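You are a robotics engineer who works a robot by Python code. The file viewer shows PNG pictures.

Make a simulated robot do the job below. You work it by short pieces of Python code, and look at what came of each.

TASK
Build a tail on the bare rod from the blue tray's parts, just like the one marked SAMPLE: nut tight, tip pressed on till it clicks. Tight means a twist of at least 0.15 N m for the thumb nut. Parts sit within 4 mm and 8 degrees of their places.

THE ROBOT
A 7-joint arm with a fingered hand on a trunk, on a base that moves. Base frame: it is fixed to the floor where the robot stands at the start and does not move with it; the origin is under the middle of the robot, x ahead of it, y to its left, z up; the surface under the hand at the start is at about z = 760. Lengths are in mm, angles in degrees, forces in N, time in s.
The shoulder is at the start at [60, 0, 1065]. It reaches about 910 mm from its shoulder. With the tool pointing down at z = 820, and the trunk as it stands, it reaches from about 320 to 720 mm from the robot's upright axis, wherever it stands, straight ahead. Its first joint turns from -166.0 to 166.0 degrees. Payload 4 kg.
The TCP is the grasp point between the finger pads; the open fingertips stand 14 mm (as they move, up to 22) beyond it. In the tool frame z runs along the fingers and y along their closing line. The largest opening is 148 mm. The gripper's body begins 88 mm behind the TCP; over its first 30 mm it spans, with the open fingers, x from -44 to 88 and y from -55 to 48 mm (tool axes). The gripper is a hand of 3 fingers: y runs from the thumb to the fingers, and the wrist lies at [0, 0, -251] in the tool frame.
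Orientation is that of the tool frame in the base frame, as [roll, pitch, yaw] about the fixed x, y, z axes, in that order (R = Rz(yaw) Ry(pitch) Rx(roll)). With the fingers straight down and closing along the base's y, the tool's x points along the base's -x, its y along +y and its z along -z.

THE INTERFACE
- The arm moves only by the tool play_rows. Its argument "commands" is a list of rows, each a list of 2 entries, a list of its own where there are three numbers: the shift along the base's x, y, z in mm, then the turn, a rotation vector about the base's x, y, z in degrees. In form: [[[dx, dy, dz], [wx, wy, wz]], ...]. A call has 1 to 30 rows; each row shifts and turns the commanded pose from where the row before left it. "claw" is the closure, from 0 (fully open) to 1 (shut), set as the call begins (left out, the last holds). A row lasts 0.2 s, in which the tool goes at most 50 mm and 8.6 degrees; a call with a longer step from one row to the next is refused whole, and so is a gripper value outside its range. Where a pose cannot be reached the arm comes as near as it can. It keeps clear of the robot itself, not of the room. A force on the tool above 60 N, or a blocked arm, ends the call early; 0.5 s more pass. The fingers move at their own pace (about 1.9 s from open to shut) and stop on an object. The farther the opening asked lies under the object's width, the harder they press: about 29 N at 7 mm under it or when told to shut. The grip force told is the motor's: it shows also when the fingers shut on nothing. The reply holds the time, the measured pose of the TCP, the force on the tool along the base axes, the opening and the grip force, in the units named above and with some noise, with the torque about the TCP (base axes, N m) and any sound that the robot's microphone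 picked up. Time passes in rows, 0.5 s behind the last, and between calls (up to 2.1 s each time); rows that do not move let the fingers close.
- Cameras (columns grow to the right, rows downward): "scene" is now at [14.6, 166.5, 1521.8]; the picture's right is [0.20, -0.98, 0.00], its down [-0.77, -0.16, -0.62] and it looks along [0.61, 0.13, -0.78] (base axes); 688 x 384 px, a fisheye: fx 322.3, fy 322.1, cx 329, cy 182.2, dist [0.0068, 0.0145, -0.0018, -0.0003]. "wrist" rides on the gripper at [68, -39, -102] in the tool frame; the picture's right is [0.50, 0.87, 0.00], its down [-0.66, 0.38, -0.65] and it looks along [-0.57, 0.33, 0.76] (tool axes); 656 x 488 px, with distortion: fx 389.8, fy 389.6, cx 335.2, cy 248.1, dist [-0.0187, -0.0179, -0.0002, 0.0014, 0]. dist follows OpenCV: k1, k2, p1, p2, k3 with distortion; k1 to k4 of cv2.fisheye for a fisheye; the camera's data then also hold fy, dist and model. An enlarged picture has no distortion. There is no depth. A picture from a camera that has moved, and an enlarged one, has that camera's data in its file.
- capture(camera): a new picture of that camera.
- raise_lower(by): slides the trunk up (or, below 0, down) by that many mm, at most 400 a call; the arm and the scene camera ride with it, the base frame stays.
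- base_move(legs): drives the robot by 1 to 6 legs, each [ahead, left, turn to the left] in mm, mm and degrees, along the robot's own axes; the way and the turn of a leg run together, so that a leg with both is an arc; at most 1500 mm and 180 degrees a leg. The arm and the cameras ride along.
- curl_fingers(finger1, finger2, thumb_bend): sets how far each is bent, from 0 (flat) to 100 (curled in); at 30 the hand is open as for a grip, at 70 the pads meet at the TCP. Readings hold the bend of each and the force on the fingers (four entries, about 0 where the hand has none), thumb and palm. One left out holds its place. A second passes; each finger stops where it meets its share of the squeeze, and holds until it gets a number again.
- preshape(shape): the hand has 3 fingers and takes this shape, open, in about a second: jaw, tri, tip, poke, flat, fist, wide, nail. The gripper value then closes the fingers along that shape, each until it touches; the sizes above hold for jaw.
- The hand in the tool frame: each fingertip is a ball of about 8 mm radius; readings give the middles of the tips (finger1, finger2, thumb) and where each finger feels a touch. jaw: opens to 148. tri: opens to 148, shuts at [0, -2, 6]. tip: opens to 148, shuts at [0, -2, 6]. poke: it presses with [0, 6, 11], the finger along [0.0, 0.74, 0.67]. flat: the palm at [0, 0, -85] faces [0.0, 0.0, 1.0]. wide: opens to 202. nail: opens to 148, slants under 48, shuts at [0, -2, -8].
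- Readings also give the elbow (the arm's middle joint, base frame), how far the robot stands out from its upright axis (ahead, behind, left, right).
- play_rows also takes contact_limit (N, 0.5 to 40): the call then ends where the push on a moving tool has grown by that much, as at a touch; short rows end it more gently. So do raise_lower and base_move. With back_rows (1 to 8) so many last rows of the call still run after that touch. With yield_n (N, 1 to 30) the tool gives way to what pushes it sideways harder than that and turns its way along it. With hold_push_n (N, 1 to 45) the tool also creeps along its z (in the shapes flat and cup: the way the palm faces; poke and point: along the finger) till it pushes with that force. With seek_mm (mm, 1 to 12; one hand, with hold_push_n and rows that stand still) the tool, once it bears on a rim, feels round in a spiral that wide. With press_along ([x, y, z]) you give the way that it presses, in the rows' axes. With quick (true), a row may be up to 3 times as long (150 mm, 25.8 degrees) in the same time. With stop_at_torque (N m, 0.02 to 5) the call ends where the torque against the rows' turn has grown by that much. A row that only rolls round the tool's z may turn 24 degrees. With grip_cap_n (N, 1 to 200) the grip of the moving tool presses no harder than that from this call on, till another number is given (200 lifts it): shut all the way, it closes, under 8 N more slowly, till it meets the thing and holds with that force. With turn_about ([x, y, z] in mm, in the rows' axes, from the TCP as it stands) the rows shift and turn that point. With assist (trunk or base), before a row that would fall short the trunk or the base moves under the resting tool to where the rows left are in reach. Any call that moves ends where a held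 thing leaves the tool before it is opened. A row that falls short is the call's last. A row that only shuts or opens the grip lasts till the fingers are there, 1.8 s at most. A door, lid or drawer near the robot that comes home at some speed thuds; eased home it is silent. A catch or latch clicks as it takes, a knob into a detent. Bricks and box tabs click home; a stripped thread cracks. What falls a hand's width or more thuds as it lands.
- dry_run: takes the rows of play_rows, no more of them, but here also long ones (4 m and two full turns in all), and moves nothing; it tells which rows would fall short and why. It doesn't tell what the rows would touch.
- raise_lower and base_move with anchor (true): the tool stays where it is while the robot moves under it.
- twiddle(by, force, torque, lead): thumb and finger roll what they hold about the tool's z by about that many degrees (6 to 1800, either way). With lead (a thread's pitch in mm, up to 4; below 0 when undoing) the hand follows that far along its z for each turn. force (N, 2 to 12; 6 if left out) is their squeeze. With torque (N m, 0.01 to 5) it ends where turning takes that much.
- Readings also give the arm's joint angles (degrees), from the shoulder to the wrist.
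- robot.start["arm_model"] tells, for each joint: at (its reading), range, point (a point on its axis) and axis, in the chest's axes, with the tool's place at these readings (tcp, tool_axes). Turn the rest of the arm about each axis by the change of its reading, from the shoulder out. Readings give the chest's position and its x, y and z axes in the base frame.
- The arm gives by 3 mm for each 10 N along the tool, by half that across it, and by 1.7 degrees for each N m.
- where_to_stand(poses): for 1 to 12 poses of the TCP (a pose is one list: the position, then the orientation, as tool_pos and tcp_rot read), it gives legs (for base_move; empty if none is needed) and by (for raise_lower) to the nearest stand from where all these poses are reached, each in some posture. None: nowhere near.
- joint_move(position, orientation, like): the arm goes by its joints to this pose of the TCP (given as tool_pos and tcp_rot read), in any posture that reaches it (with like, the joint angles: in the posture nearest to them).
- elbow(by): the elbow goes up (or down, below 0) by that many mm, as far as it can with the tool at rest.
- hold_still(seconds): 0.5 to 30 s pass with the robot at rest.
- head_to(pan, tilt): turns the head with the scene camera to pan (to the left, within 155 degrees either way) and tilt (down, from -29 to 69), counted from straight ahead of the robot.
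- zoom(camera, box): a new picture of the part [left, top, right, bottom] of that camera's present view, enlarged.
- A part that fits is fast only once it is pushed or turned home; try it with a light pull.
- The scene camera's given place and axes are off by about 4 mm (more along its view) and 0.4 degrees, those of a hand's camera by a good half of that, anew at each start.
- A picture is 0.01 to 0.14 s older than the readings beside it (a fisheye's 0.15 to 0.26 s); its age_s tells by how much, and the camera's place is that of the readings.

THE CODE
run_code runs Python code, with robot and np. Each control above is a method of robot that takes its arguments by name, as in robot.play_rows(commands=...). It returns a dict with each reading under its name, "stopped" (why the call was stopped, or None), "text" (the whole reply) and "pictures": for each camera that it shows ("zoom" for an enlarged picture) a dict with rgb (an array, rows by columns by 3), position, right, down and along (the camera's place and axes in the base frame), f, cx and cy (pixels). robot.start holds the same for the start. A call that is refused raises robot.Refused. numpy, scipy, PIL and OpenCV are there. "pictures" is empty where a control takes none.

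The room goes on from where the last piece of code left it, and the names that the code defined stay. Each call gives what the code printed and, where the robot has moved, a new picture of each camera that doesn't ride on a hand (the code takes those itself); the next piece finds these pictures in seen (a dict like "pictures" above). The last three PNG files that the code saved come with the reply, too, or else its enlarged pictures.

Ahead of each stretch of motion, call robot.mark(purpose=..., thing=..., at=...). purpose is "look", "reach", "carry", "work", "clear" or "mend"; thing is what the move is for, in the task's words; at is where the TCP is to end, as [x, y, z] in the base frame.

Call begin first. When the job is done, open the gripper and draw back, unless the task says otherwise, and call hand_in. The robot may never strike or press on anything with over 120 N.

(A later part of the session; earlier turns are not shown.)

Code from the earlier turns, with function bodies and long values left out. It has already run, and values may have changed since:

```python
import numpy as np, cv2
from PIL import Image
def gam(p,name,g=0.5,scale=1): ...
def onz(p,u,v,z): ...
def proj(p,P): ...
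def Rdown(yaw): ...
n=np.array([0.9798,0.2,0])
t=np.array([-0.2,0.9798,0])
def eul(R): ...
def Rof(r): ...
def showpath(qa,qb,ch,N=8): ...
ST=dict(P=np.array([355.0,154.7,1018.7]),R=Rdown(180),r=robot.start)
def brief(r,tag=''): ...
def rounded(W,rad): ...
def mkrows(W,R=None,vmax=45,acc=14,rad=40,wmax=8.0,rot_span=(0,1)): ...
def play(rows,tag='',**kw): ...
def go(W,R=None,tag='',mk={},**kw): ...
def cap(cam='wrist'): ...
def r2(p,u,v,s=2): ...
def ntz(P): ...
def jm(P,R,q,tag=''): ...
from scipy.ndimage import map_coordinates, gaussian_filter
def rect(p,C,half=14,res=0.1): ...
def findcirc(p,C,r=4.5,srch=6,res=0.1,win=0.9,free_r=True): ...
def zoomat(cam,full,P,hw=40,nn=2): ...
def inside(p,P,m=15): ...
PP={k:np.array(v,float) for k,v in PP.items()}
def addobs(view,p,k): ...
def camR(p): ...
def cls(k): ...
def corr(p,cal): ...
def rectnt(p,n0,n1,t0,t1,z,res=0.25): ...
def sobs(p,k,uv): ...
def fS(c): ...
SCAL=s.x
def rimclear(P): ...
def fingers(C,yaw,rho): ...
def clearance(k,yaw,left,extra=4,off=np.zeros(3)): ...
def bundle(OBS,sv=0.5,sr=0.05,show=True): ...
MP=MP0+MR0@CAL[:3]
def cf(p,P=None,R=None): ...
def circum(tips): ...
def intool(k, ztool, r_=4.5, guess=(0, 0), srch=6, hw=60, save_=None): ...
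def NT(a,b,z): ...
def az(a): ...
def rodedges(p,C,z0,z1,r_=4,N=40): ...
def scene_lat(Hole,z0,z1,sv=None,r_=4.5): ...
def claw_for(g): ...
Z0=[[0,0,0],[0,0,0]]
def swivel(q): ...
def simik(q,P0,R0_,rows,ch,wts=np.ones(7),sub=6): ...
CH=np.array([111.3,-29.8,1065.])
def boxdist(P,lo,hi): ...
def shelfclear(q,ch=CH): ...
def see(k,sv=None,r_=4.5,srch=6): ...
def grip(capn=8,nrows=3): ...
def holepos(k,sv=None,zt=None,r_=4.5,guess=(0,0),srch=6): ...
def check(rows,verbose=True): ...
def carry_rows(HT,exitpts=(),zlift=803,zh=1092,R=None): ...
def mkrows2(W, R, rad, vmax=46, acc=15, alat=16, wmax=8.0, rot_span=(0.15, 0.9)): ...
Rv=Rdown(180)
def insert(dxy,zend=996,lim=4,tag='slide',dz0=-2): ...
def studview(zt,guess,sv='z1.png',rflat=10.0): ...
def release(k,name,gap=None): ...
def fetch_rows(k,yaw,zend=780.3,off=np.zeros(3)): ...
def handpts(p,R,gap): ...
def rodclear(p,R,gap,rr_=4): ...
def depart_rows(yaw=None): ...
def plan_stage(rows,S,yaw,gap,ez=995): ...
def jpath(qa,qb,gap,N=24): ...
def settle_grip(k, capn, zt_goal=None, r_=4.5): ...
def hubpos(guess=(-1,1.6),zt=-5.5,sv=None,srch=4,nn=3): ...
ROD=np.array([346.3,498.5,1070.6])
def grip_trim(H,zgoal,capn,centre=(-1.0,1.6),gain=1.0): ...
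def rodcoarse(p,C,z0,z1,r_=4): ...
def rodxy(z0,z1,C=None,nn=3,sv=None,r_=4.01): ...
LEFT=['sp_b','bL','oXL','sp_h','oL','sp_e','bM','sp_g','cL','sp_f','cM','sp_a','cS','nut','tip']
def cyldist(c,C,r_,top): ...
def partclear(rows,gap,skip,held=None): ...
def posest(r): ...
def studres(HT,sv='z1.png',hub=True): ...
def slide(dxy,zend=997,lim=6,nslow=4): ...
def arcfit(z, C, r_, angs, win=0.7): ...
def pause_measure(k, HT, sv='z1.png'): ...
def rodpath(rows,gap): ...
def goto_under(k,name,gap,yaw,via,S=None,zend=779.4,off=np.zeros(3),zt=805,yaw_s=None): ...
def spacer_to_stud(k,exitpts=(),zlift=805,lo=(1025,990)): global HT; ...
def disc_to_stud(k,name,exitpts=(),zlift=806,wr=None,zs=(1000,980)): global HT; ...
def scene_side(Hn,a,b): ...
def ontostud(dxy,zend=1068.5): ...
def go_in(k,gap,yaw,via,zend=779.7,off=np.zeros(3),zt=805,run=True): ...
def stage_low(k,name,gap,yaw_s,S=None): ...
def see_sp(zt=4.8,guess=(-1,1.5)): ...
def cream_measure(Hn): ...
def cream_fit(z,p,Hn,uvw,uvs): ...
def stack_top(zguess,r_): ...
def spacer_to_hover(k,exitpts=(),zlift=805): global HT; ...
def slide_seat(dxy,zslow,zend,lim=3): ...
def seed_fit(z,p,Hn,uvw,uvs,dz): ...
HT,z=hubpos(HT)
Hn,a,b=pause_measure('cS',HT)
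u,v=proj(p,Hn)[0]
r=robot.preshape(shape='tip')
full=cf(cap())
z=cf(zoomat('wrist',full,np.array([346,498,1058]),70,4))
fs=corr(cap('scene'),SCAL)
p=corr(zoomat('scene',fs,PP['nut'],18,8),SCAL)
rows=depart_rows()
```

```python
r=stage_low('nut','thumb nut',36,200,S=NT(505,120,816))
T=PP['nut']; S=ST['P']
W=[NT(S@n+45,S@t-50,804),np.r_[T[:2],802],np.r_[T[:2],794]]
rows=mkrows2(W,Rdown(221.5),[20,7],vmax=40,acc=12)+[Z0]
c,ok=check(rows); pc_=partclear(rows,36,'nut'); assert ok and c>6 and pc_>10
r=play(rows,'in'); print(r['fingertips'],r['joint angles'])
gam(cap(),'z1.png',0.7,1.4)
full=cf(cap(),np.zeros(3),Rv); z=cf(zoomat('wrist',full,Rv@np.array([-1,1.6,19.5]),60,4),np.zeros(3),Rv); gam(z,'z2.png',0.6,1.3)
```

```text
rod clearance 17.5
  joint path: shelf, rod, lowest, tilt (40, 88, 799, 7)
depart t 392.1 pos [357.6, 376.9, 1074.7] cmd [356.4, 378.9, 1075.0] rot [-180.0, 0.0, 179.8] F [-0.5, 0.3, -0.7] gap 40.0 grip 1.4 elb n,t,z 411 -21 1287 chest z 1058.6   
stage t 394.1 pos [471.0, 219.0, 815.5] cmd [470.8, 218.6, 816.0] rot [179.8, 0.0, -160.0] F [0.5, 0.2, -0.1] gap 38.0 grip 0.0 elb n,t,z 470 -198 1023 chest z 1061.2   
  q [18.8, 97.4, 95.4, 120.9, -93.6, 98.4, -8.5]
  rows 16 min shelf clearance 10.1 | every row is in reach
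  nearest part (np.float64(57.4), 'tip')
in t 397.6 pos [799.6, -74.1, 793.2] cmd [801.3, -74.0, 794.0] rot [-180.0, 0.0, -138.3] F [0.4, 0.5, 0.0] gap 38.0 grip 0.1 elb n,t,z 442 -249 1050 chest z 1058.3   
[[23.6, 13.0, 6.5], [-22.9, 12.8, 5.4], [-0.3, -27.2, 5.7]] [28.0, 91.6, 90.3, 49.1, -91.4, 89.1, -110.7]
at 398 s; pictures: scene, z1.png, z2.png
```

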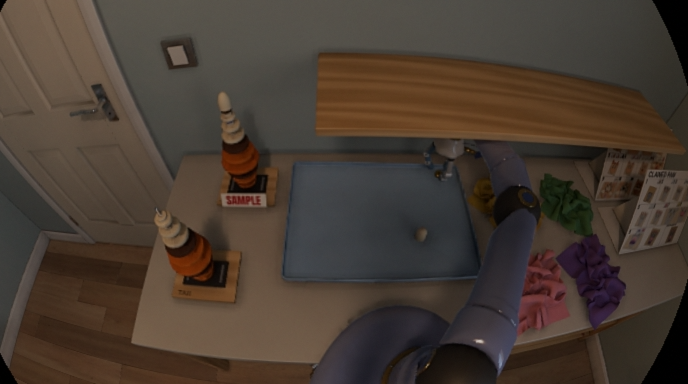

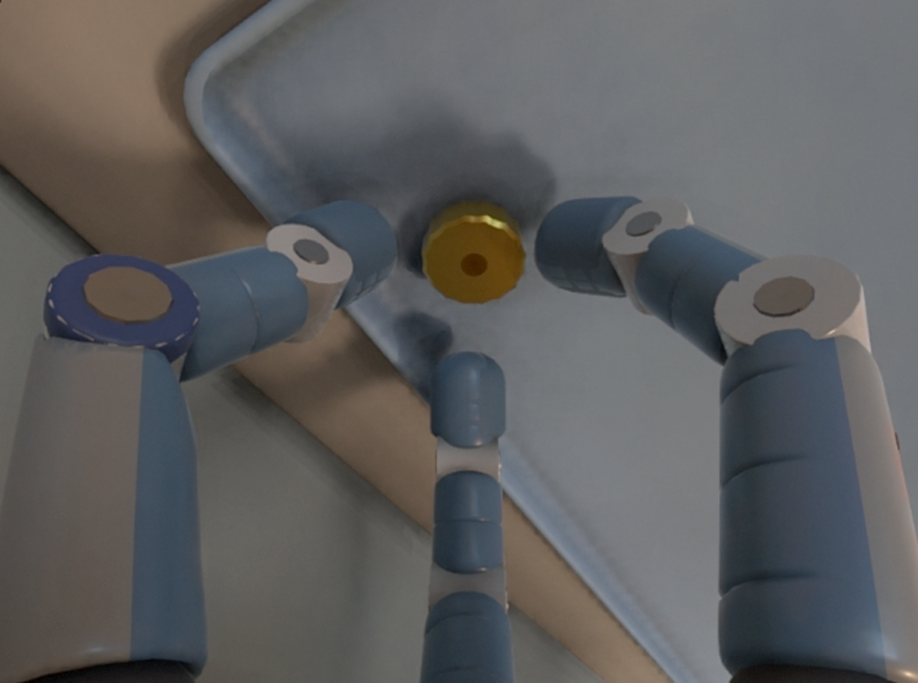

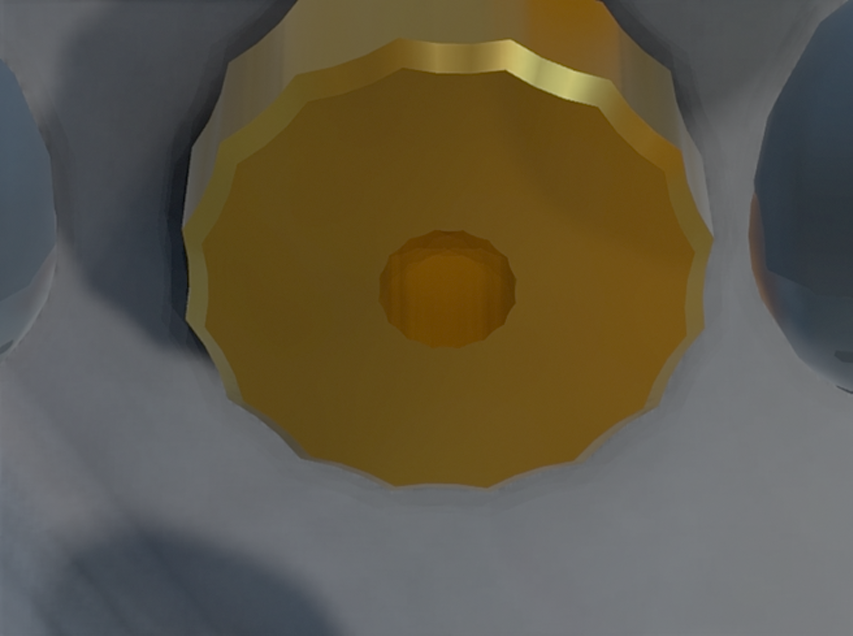

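```python
def see_nut(zt,guess=(-1,1.6),sv=None,nn=4,rh=None):
    full=cf(cap(),np.zeros(3),Rv); C=Rv@np.array([guess[0],guess[1],zt]); z=cf(zoomat('wrist',full,C,60,nn),np.zeros(3),Rv)
    if sv: gam(z,sv,0.6,1.3)
    P,r1,q1=findcirc(z,C,3.3,5,win=0.6); H=Rv.T@P
    print('  nut at assumed z',H.round(2),'r hole',round(r1,3),round(q1,3))
    if rh: H=MP+(H-MP)*rh/r1; print('  by size',H.round(2))
    return H,z,r1
H,z,r1=see_nut(19.5,(-1,2))
for uv in ((203,244),(693,244),(404,68),(507,70),(487,487),(395,485),(303,104),(596,105)):
    P=onz(z,uv[0]/1.3,uv[1]/1.3,(Rv@H)[2]); print(np.linalg.norm((Rv.T@P-H)[:2]).round(2),end=' ')
for uv in ((183,236),(712,237),(398,39),(512,41)):
    P=onz(z,uv[0]/1.3,uv[1]/1.3,(Rv@H)[2]-0.8); print('|',np.linalg.norm((Rv.T@P-H)[:2]).round(2),end=' ')
```

```text
nut at assumed z [ 0.99  1.64 19.5 ] r hole 3.469 0.029
12.2 12.94 12.38 12.53 12.89 12.71 12.31 12.7 | 13.23 | 13.93 | 13.52 | 13.67
at 398 s; pictures: 1636_zoom.png, 1637_zoom.png, 1638_zoom.png
```

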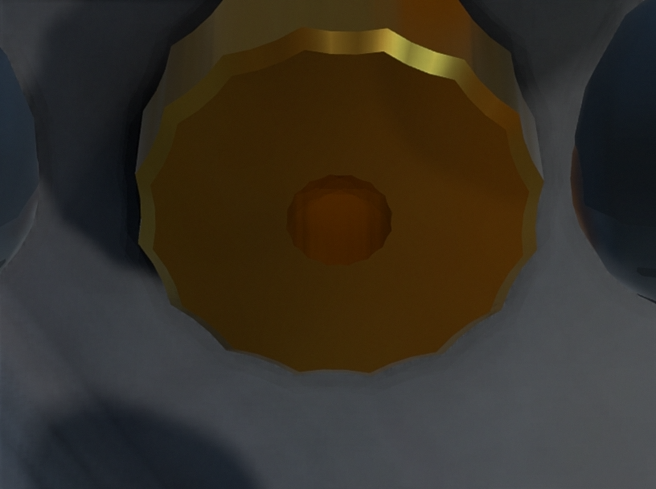

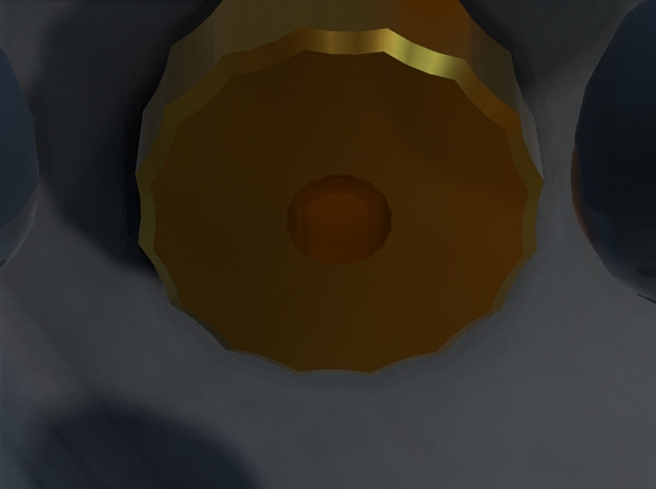

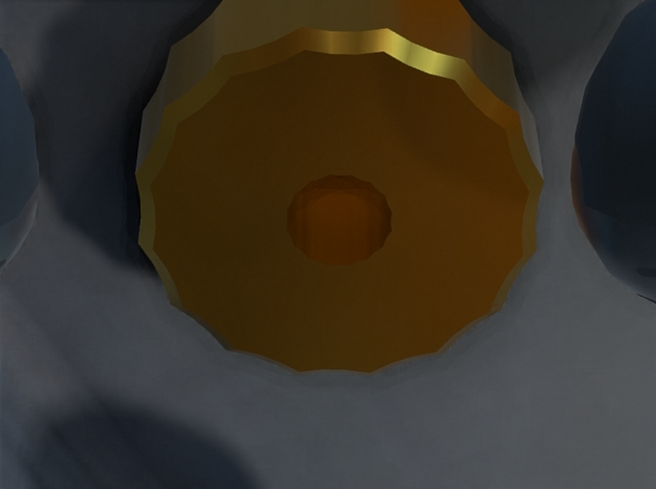

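```python
H0,r10,P0=H.copy(),r1,ST['P'].copy()
d=ST['R']@np.array([1.6,0.4,0])
rows=[[[d[0],d[1],-3],[0,0,0]]]+[[[0,0,-4.5],[0,0,0]]]*2+[[[0,0,-1.6],[0,0,0]]]
r=play(rows,'down',contact_limit=3); print(r['finger forces'],r.get('touch'))
H,z,r1=see_nut(5.9,(-0.7,1.6),sv='z2.png'); gam(cap(),'z1.png',0.7,1.4)
# depth from the change of size
a0=r10/(102+19.5); a1=r1/(102+5.9); dz=P0[2]-ST['P'][2]; D1=dz*a0/(a1-a0); print('depth',D1-102,'r',a1*D1)
```

```text
down t 399.0 pos [799.1, -74.4, 779.7] cmd [799.8, -74.8, 780.4] rot [-179.9, 0.1, -138.3] F [-0.3, -0.2, 0.0] gap 38.0 grip 0.0 elb n,t,z 444 -250 1041 chest z 1058.7   
[0.0, 0.0, 0.0, 0.0, 0.0, 0.0] None
  nut at assumed z [-0.    1.75  5.9 ] r hole 3.463 0.029
depth 7.641361066528347 r 3.5192143126368265
at 399 s; pictures: scene, z2.png, z1.png
```

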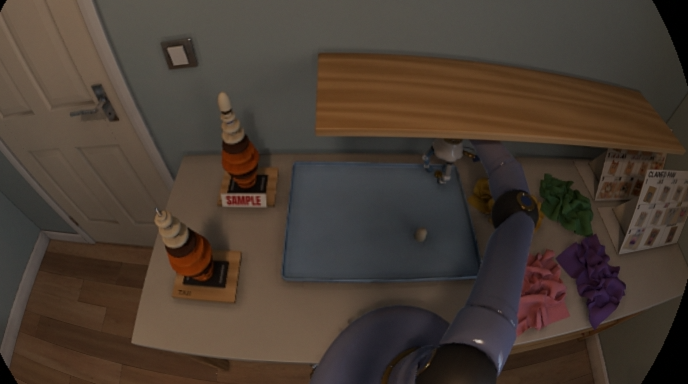

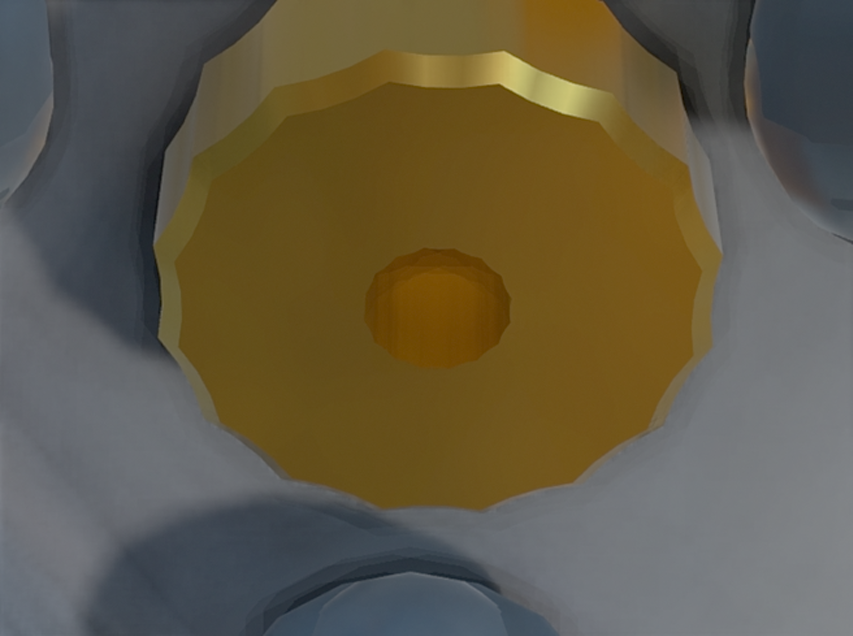

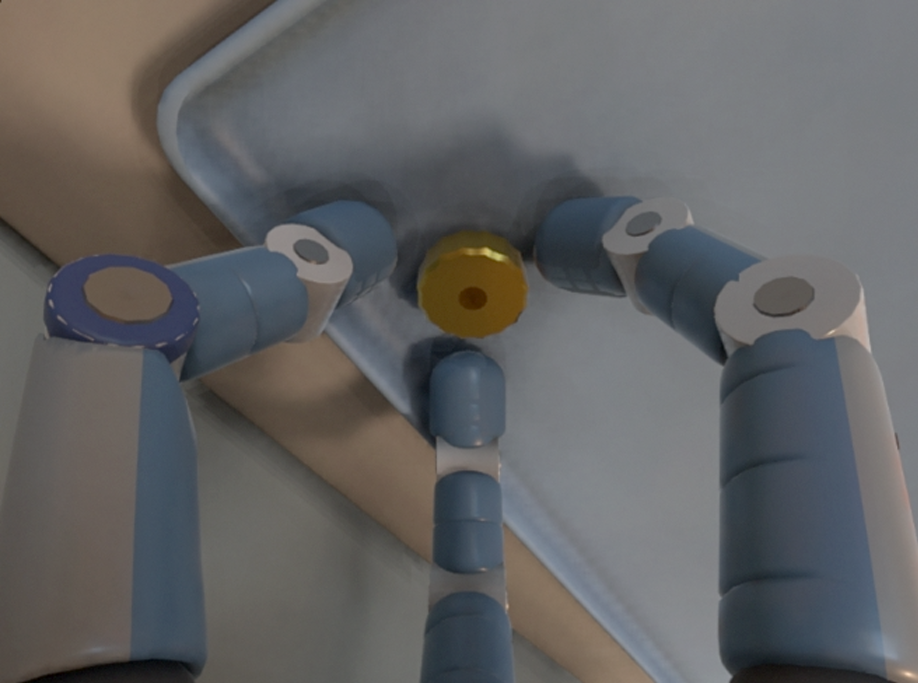

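```python
r=grip_trim(H,4.4,8,gain=0.6)
H,z,r1=see_nut(4.6,(-0.7,1.6),sv='z2.png'); gam(cap(),'z1.png',0.7,1.4); print(r['fingertips'])
```

```text
grip t 400.3 pos [798.3, -74.3, 779.9] cmd [799.3, -75.1, 778.9] rot [-180.0, 0.1, -138.3] F [0.3, 0.2, 0.5] gap 22.8 grip 6.4 elb n,t,z 442 -251 1040 chest z 1058.7   
  ff [6.2, 5.9, 0.1, 0.0, 5.1, 0.0] meanF [0.17, 0.71, 1.42] touch [[12.3, 7.0, 4.8], [-9.4, 6.6, 5.5], [1.9, -13.1, 4.3]]
  nut at assumed z [-0.69  0.75  4.6 ] r hole 3.495 0.03
[[17.1, 8.9, 5.8], [-14.0, 8.1, 5.7], [0.0, -19.3, 4.3]]
at 400 s; pictures: scene, z2.png, z1.png
```

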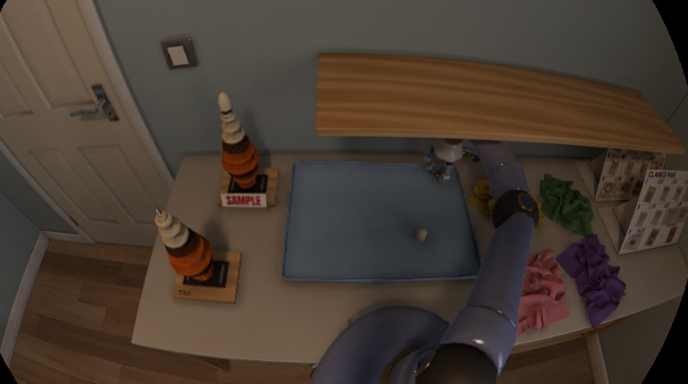

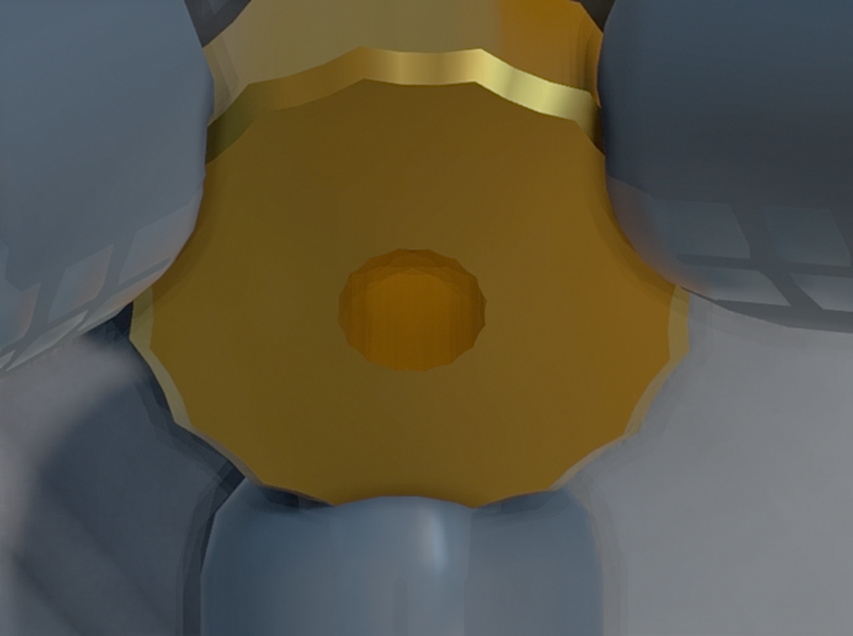

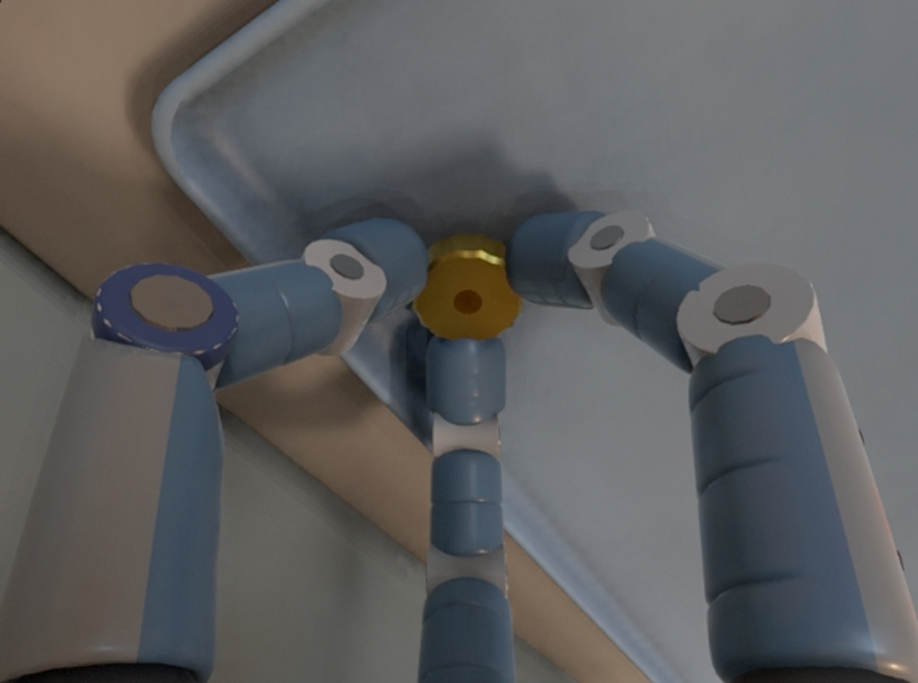

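```python
HT=H.copy(); RN=Rdown(300)
T=ROD-RN@HT; P=ST['P']; zh=1104
W=[[P[0],P[1],800],NT(560,60,800),NT(505,145,802),NT(485,215,980),NT(452,325,zh+14),[T[0],T[1],zh+12],[T[0],T[1],zh]]
rows=mkrows2(W,RN,[10,40,32,90,60,10],rot_span=(0.3,0.9))+[Z0]; c,ok=check(rows); pc_=partclear(rows,23,'nut',28); m=rodpath(rows,23)
qs=simik(ST['r']['joint angles'],None,None,rows,np.array(ST['r']['chest position']),sub=4); print([round(q[6]) for q in qs[::4]])
assert ok and c>6 and pc_>10 and len(rows)<=30
robot.mark(purpose='carry',thing='thumb nut',at=[float(T[0]),float(T[1]),1086])
r=play(rows,'carry'); LEFT.remove('nut'); print(r['finger forces'],r['joint angles'],r["joints allow a turn about the tool's z of"])
H,z,r1=see_nut(4.6,HT[:2],sv='z2.png'); gam(cap(),'z1.png',0.7,1.4)
fs=corr(cap('scene'),SCAL); p=corr(zoomat('scene',fs,np.array([346,495,1080]),30,4),SCAL); gam(p,'z3.png',0.6)
```

```text
rows 27 min shelf clearance 9.2 | every row is in reach
  nearest part (np.float64(56.9), 'tip')
  rod clearance 25.0
[-110, -87, -59, -56, -72, -97, -111]
carry t 406.1 pos [346.4, 498.7, 1101.9] cmd [347.3, 498.3, 1104.0] rot [179.9, 0.1, -59.9] F [0.2, 0.0, -0.1] gap 22.0 grip 7.8 elb n,t,z 375 117 1250 chest z 1059.2   
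[7.7, 6.5, 0.1, 0.0, 5.7, 0.0] [-44.6, 54.1, 78.3, 49.6, -55.0, 104.7, -115.0] [300.0, -60.0]
  nut at assumed z [-0.17  0.46  4.6 ] r hole 3.447 0.029
at 406 s; pictures: scene, z2.png, z1.png, z3.png
```

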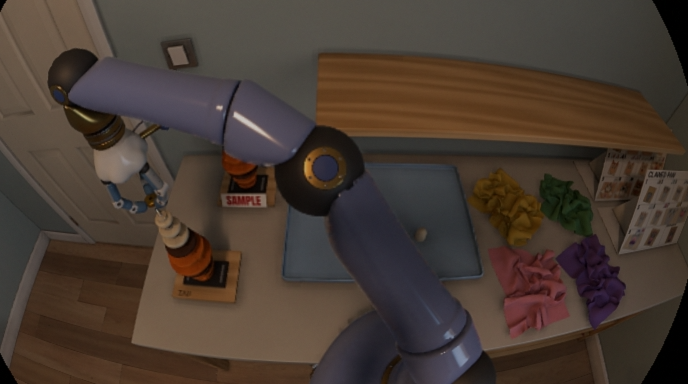

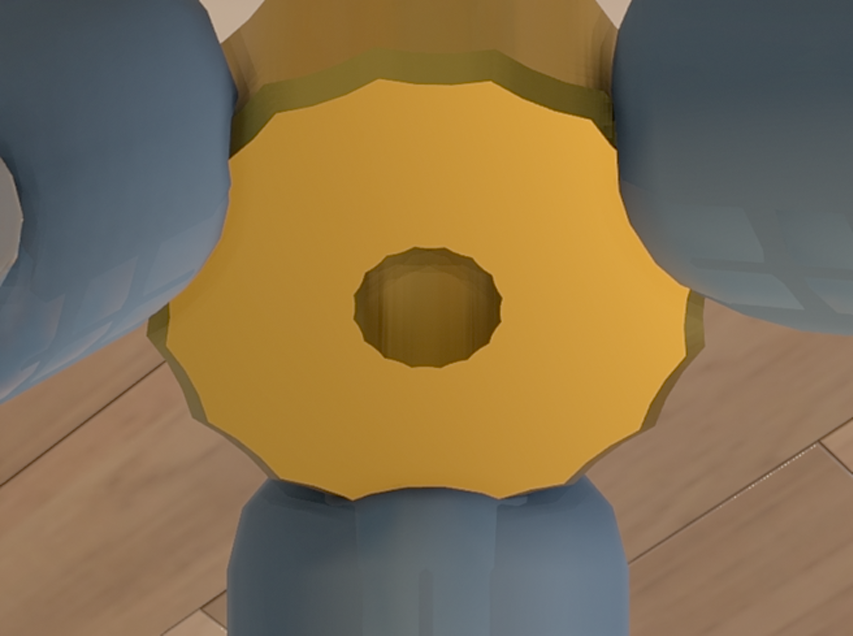

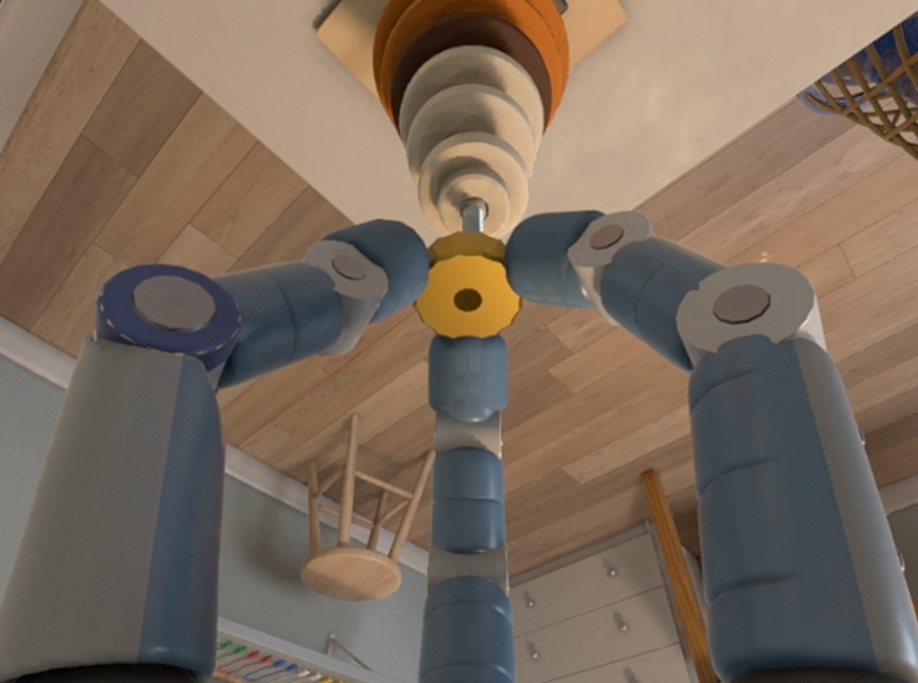

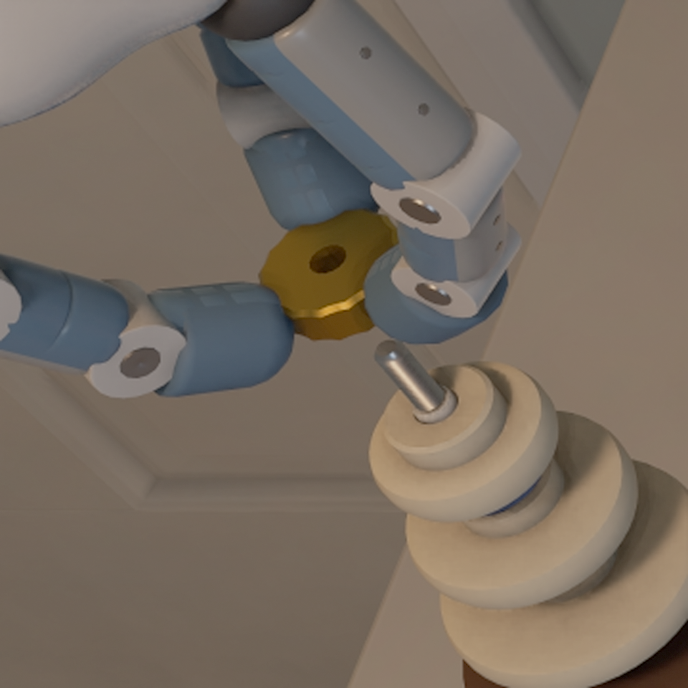

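```python
def nut_vs_stud(HT,zr=(1054.5,1062),zs=(1056,1069)):
    Hole=ST['P']+ST['R']@HT; full=cf(cap()); z=cf(zoomat('wrist',full,np.array([Hole[0],Hole[1],(Hole[2]+zr[0])/2]),70,6)); gam(z,'z1.png',0.7,1.3)
    Hn,r1,q1=findcirc(z,Hole,3.47,1.5,win=0.5)
    C=Hn.copy()
    for it in range(3):
        o,lat1,D=edges2(z,C,*zr,3.0); m=np.median((o[:,1]+o[:,0])/2); C=C+m*lat1
    l1=(C-Hn)@lat1; w1=np.median(o[:,1]-o[:,0])
    fs=corr(cap('scene'),SCAL); p=corr(zoomat('scene',fs,np.array([Hn[0],Hn[1]-3.5,(Hole[2]+zs[0])/2]),27,10),SCAL); gam(p,'z2.png',0.6,1.3)
    Ph,r2_,q2=findcirc(p,Hn+[0,-3.5,0],3.47,srch=4,win=0.6,free_r=False); p=dict(p); p['position']=p['position']+(Hn-Ph)
    C=Hn.copy()
    for it in range(3):
        o,lat2,D=edges2(p,C,*zs,3.0); m=np.median((o[:,1]+o[:,0])/2); C=C+m*lat2
    l2=(C-Hn)@lat2; w2=np.median(o[:,1]-o[:,0])
    d=np.linalg.solve(np.array([lat1[:2],lat2[:2]]),[l1,l2])
    print('wrist lat',round(l1,2),lat1.round(2),'w',round(w1,2),'q',round(q1,3),'| scene lat',round(l2,2),lat2.round(2),'w',round(w2,2),'q',round(q2,3),(Ph-Hn).round(1),'=> d',d.round(2))
    return d,Hn,z,p
def edges2(p,C,z0,z1,r_,N=25,win=2.2):
    v=(C-p['position'])[:2]; D=np.linalg.norm(v); v=v/D; lat=np.array([-v[1],v[0],0])
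    im=gaussian_filter(np.log(np.asarray(p['rgb'],float)+12),(1,1,0)); s_=np.arange(-r_-win,r_+win,0.02); prof=[]
    for zz in np.linspace(z0,z1,N):
        uv=proj(p,np.array([C[0],C[1],zz])+s_[:,None]*lat); prof.append(np.stack([map_coordinates(im[...,k],[uv[:,1],uv[:,0]],order=1) for k in range(3)],1))
    prof=np.array(prof); out=[]
    for part in np.array_split(prof,3):
        g=np.linalg.norm(np.gradient(part.mean(0),axis=0),axis=1); k=int(round(2*r_/0.02))
        sc_=np.sqrt(g[:-k]*g[k:]); i=sc_.argmax(); w=20
        i0=max(i-w,0); a=i0+g[i0:i+w].argmax(); b=i+k-w+g[i+k-w:i+k+w].argmax(); out.append((s_[a],s_[b]))
    return np.array(out),lat,D
HT=H.copy(); d,Hn,z,p=nut_vs_stud(HT)
E=(posest(ST['r'])-ST['P']).mean(0); print('by pose',(ROD-Hn-E*0.8).round(2))
```

```text
wrist lat 1.23 [-0.49 -0.87  0.  ] w 5.68 q 0.022 | scene lat 2.27 [-0.85  0.52  0.  ] w 5.88 q 0.03 [ 3.4 -1.9  0. ] => d [-2.62  0.06]
by pose [  0.57  -0.2  -27.57]
at 406 s; pictures: z1.png, z2.png
```

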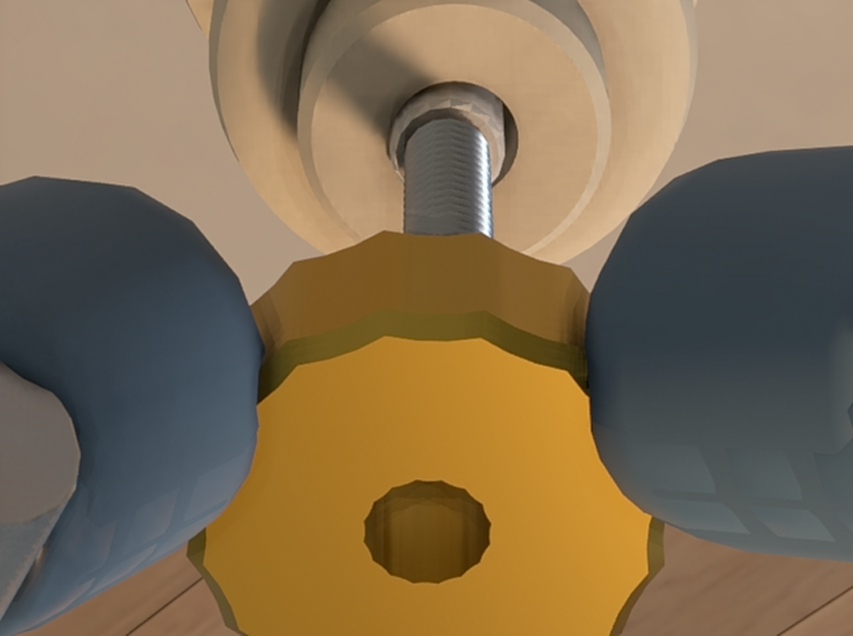

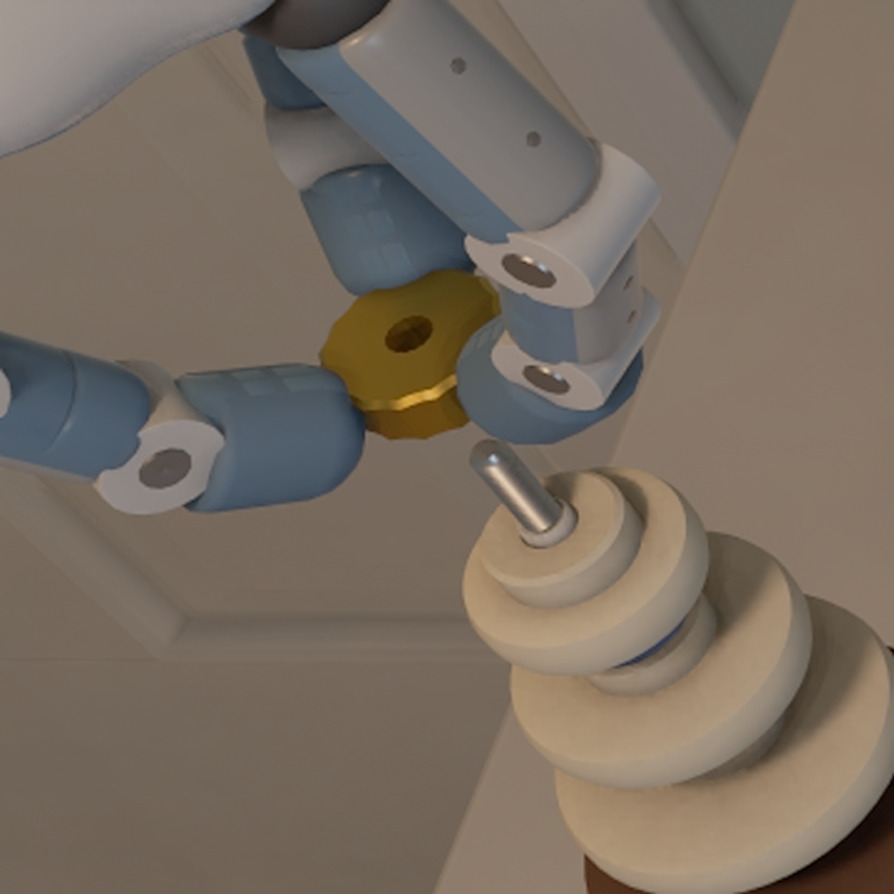

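```python
def stud_dz(p,Hn,d,uv):
    A=onz(p,uv[0],uv[1],Hn[2]-26); A,rr,q=findcirc(p,A,2.0,0.6,res=0.05,win=0.35,free_r=False)
    c=p['position']; dv=A-c; tgt=Hn[:2]+d; s_=((tgt-c[:2])@dv[:2])/(dv[:2]@dv[:2]); B=c+dv*s_; return (B-Hn).round(2),round(q,3)
print(stud_dz(p,Hn,d,(486/1.3,459/1.3)), Hn)
rows=[[[-2.45,0,-3],[0,0,0]],[[0,0,-5],[0,0,0]],[[0,0,-3],[0,0,0]]]+[Z0]*2
r=play(rows,'lower')
Hole=ST['P']+ST['R']@HT; full=cf(cap()); z=cf(zoomat('wrist',full,np.array([Hole[0],Hole[1],1068]),70,6)); gam(z,'z1.png',0.7,1.3)
fs=corr(cap('scene'),SCAL); p=corr(zoomat('scene',fs,np.array([Hole[0],Hole[1]-3.5,1072]),27,10),SCAL); gam(p,'z2.png',0.6,1.3)
```

```text
(array([ -3.77,   0.76, -30.73]), 0.257) [ 346.79787894  498.20736235 1099.4       ]
lower t 407.2 pos [344.1, 499.4, 1093.2] cmd [344.8, 498.3, 1093.0] rot [179.9, 0.2, -60.0] F [0.4, 1.3, -0.8] gap 22.0 grip 7.8 elb n,t,z 379 114 1250 chest z 1059.2
at 407 s; pictures: scene, z1.png, z2.png
```

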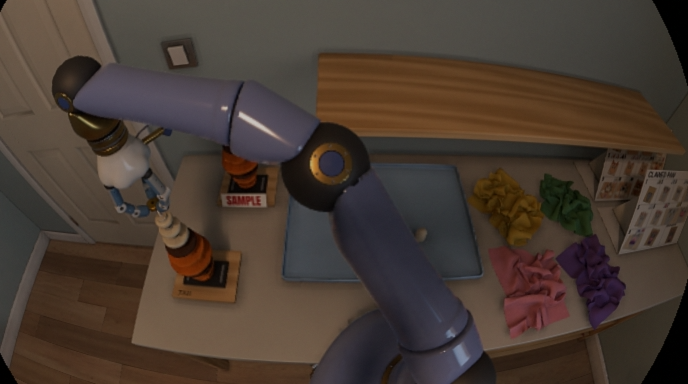

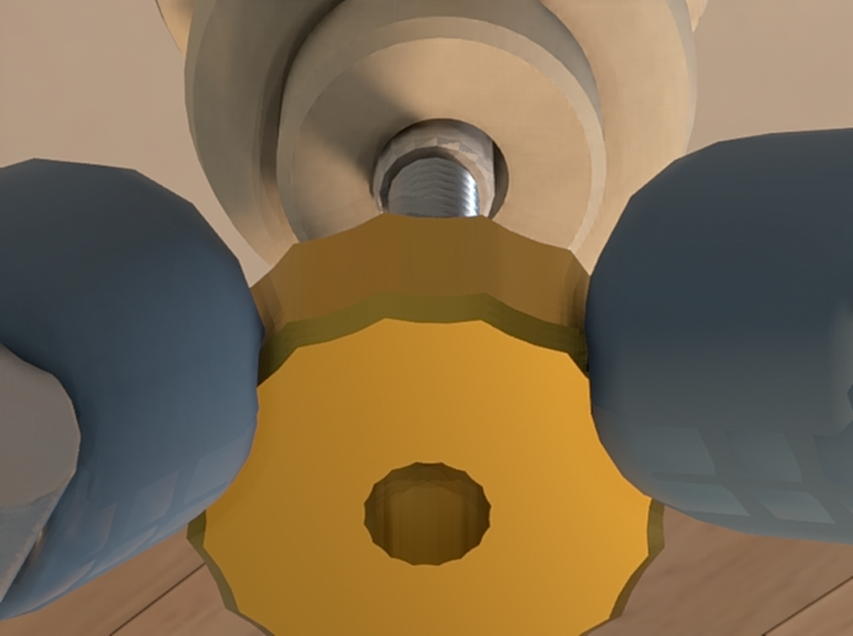

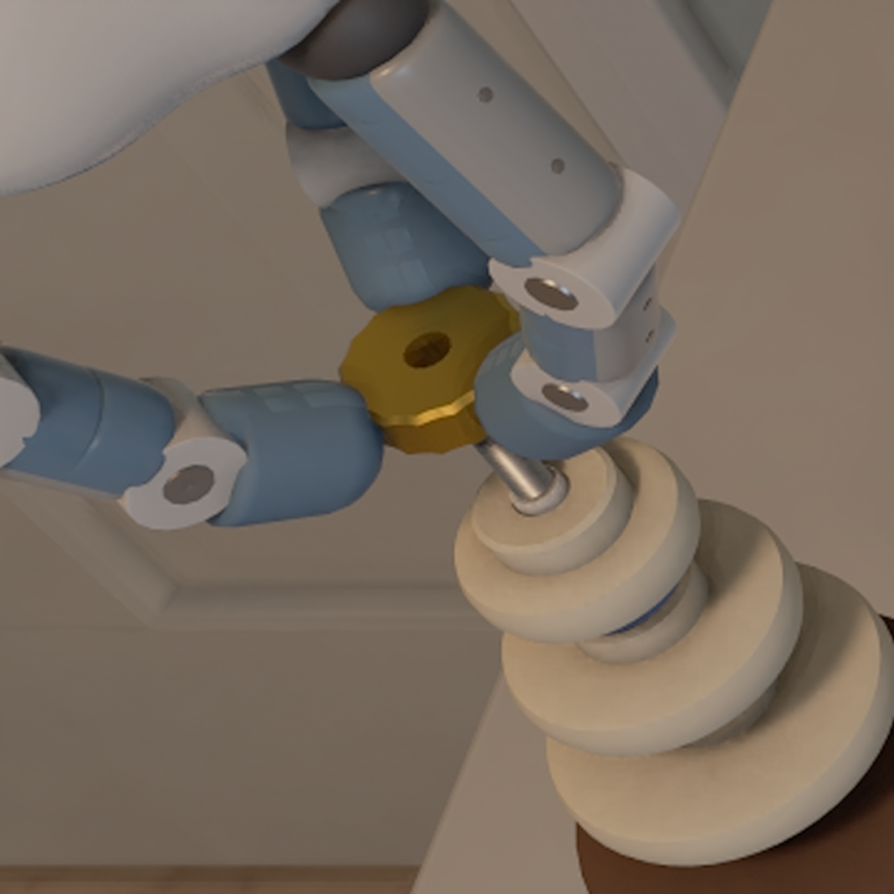

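```python
for zr,zs in (((1052.0,1054.0),(1054,1058)),((1051.5,1053),(1053,1057))):
    d,Hn,z,p=nut_vs_stud(HT,zr,zs)
im=Image.fromarray(((np.clip(np.asarray(z['rgb'],float),0,255)/255)**0.7*255).astype(np.uint8)).resize((1312,976)); from PIL import ImageDraw; dr=ImageDraw.Draw(im)
for zz in (1052,1054,1056):
    for r_ in (3.0,):
        uv=proj(z,np.array([[Hn[0]+d[0]+r_*np.cos(a),Hn[1]+d[1]+r_*np.sin(a),zz] for a in np.linspace(0,6.28,40)]))*2+0.5; dr.line([tuple(x) for x in uv],fill=(255,0,0))
im.save('z1.png')
im=Image.fromarray(((np.clip(np.asarray(p['rgb'],float),0,255)/255)**0.6*255).astype(np.uint8)).resize((1376,1376)); dr=ImageDraw.Draw(im)
for zz,r_ in ((1052,3),(1058,3),(1064,3),(1070.6,3),(1072.6,2),(Hn[2],3.47),(Hn[2]-0.8,13.5),(Hn[2]-9.2,13.5)):
    dd=d if zz<1075 else [0,0]
    uv=proj(p,np.array([[Hn[0]+dd[0]+r_*np.cos(a),Hn[1]+dd[1]+r_*np.sin(a),zz] for a in np.linspace(0,6.28,40)]))*2+0.5; dr.line([tuple(x) for x in uv],fill=(255,0,0))
im.crop((440,380,1000,900)).resize((1120,1040)).save('z2.png')
```

```text
wrist lat 0.04 [-0.5  -0.86  0.  ] w 6.24 q 0.023 | scene lat 3.79 [-0.86  0.52  0.  ] w 5.96 q 0.03 [ 4.5 -1.6  0. ] => d [-3.29  1.88]
wrist lat -0.04 [-0.51 -0.86  0.  ] w 6.32 q 0.021 | scene lat 0.98 [-0.85  0.52  0.  ] w 5.6 q 0.031 [ 4.4 -1.6  0. ] => d [-0.82  0.53]
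at 407 s; pictures: z1.png, z2.png
```

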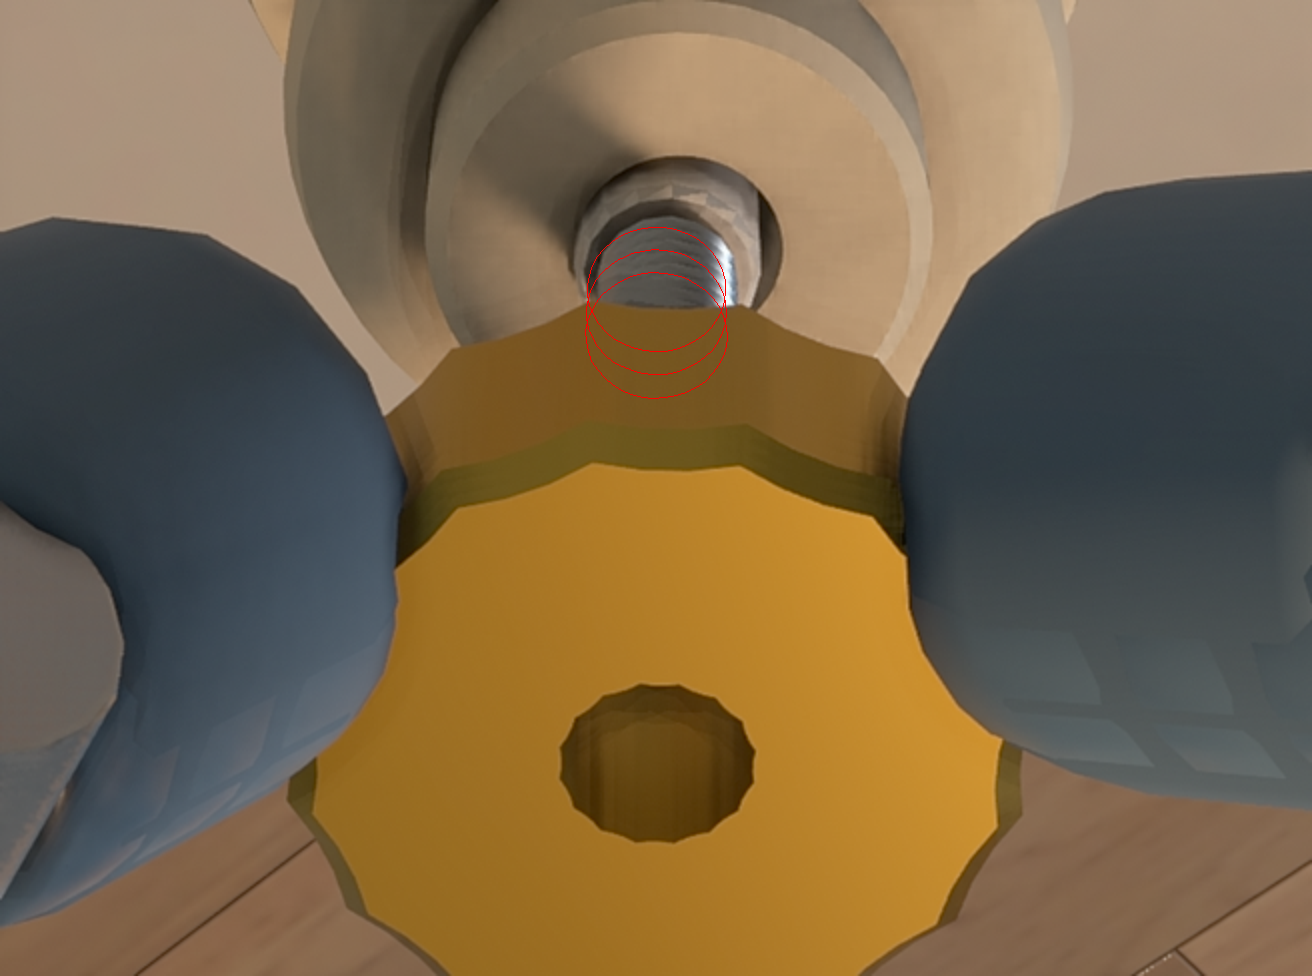

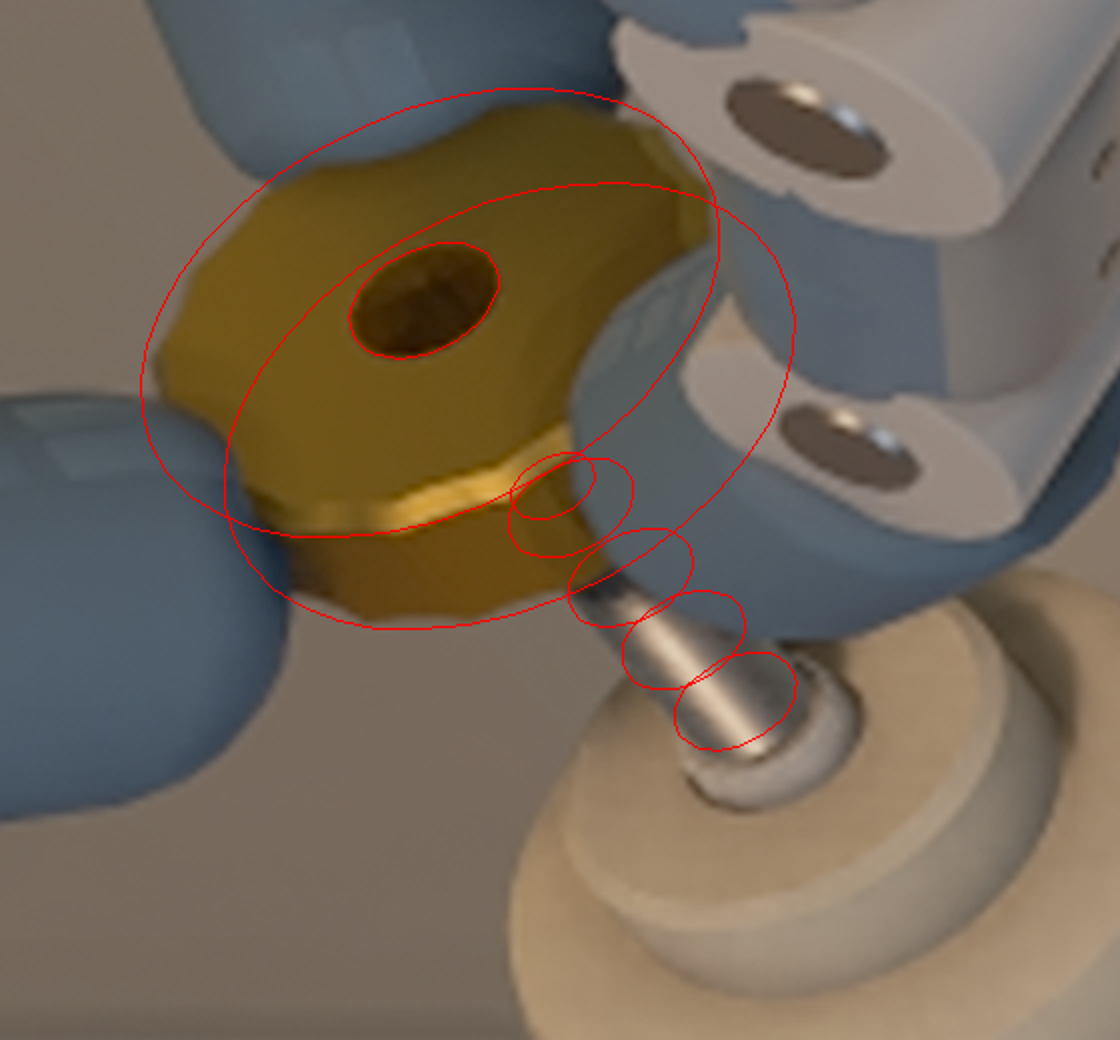

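```python
rows=[[[-0.8,-0.05,-1.5],[0,0,0]],[[0,0,-2.5],[0,0,0]]]+[[[0,0,-1.2],[0,0,0]]]*9
P0=ST['P'].copy(); r=play(rows,'touch',contact_limit=2.5); print(r['finger forces'],r['wrist_torque'])
if r['stopped']: ST['P'][:2]=P0[:2]+[-0.8,-0.05]
def nut_look(sv=('z1.png','z2.png')):
    Hole=ST['P']+ST['R']@HT; full=cf(cap()); z=cf(zoomat('wrist',full,np.array([Hole[0],Hole[1],Hole[2]-12]),75,4)); gam(z,sv[0],0.7,1.3)
    fs=corr(cap('scene'),SCAL); p=corr(zoomat('scene',fs,np.array([Hole[0]+3,Hole[1]-2,Hole[2]-10]),27,8),SCAL); gam(p,sv[1],0.6,1.3); return z,p
z,p=nut_look(); see_nut(4.6,HT[:2])[0]
```

```text
touch t 409.8 pos [344.2, 498.5, 1077.2] cmd [344.0, 498.2, 1078.2] rot [179.9, 0.2, -60.0] F [-0.2, 0.3, -0.4] gap 22.0 grip 7.9 elb n,t,z 386 108 1248 chest z 1059.2   
[7.7, 6.1, 0.0, 0.0, 5.4, 0.1] [0.03, 0.01, -0.01]
  nut at assumed z [-0.35  0.66  4.6 ] r hole 3.426 0.03
at 410 s; pictures: scene, z1.png, z2.png
```

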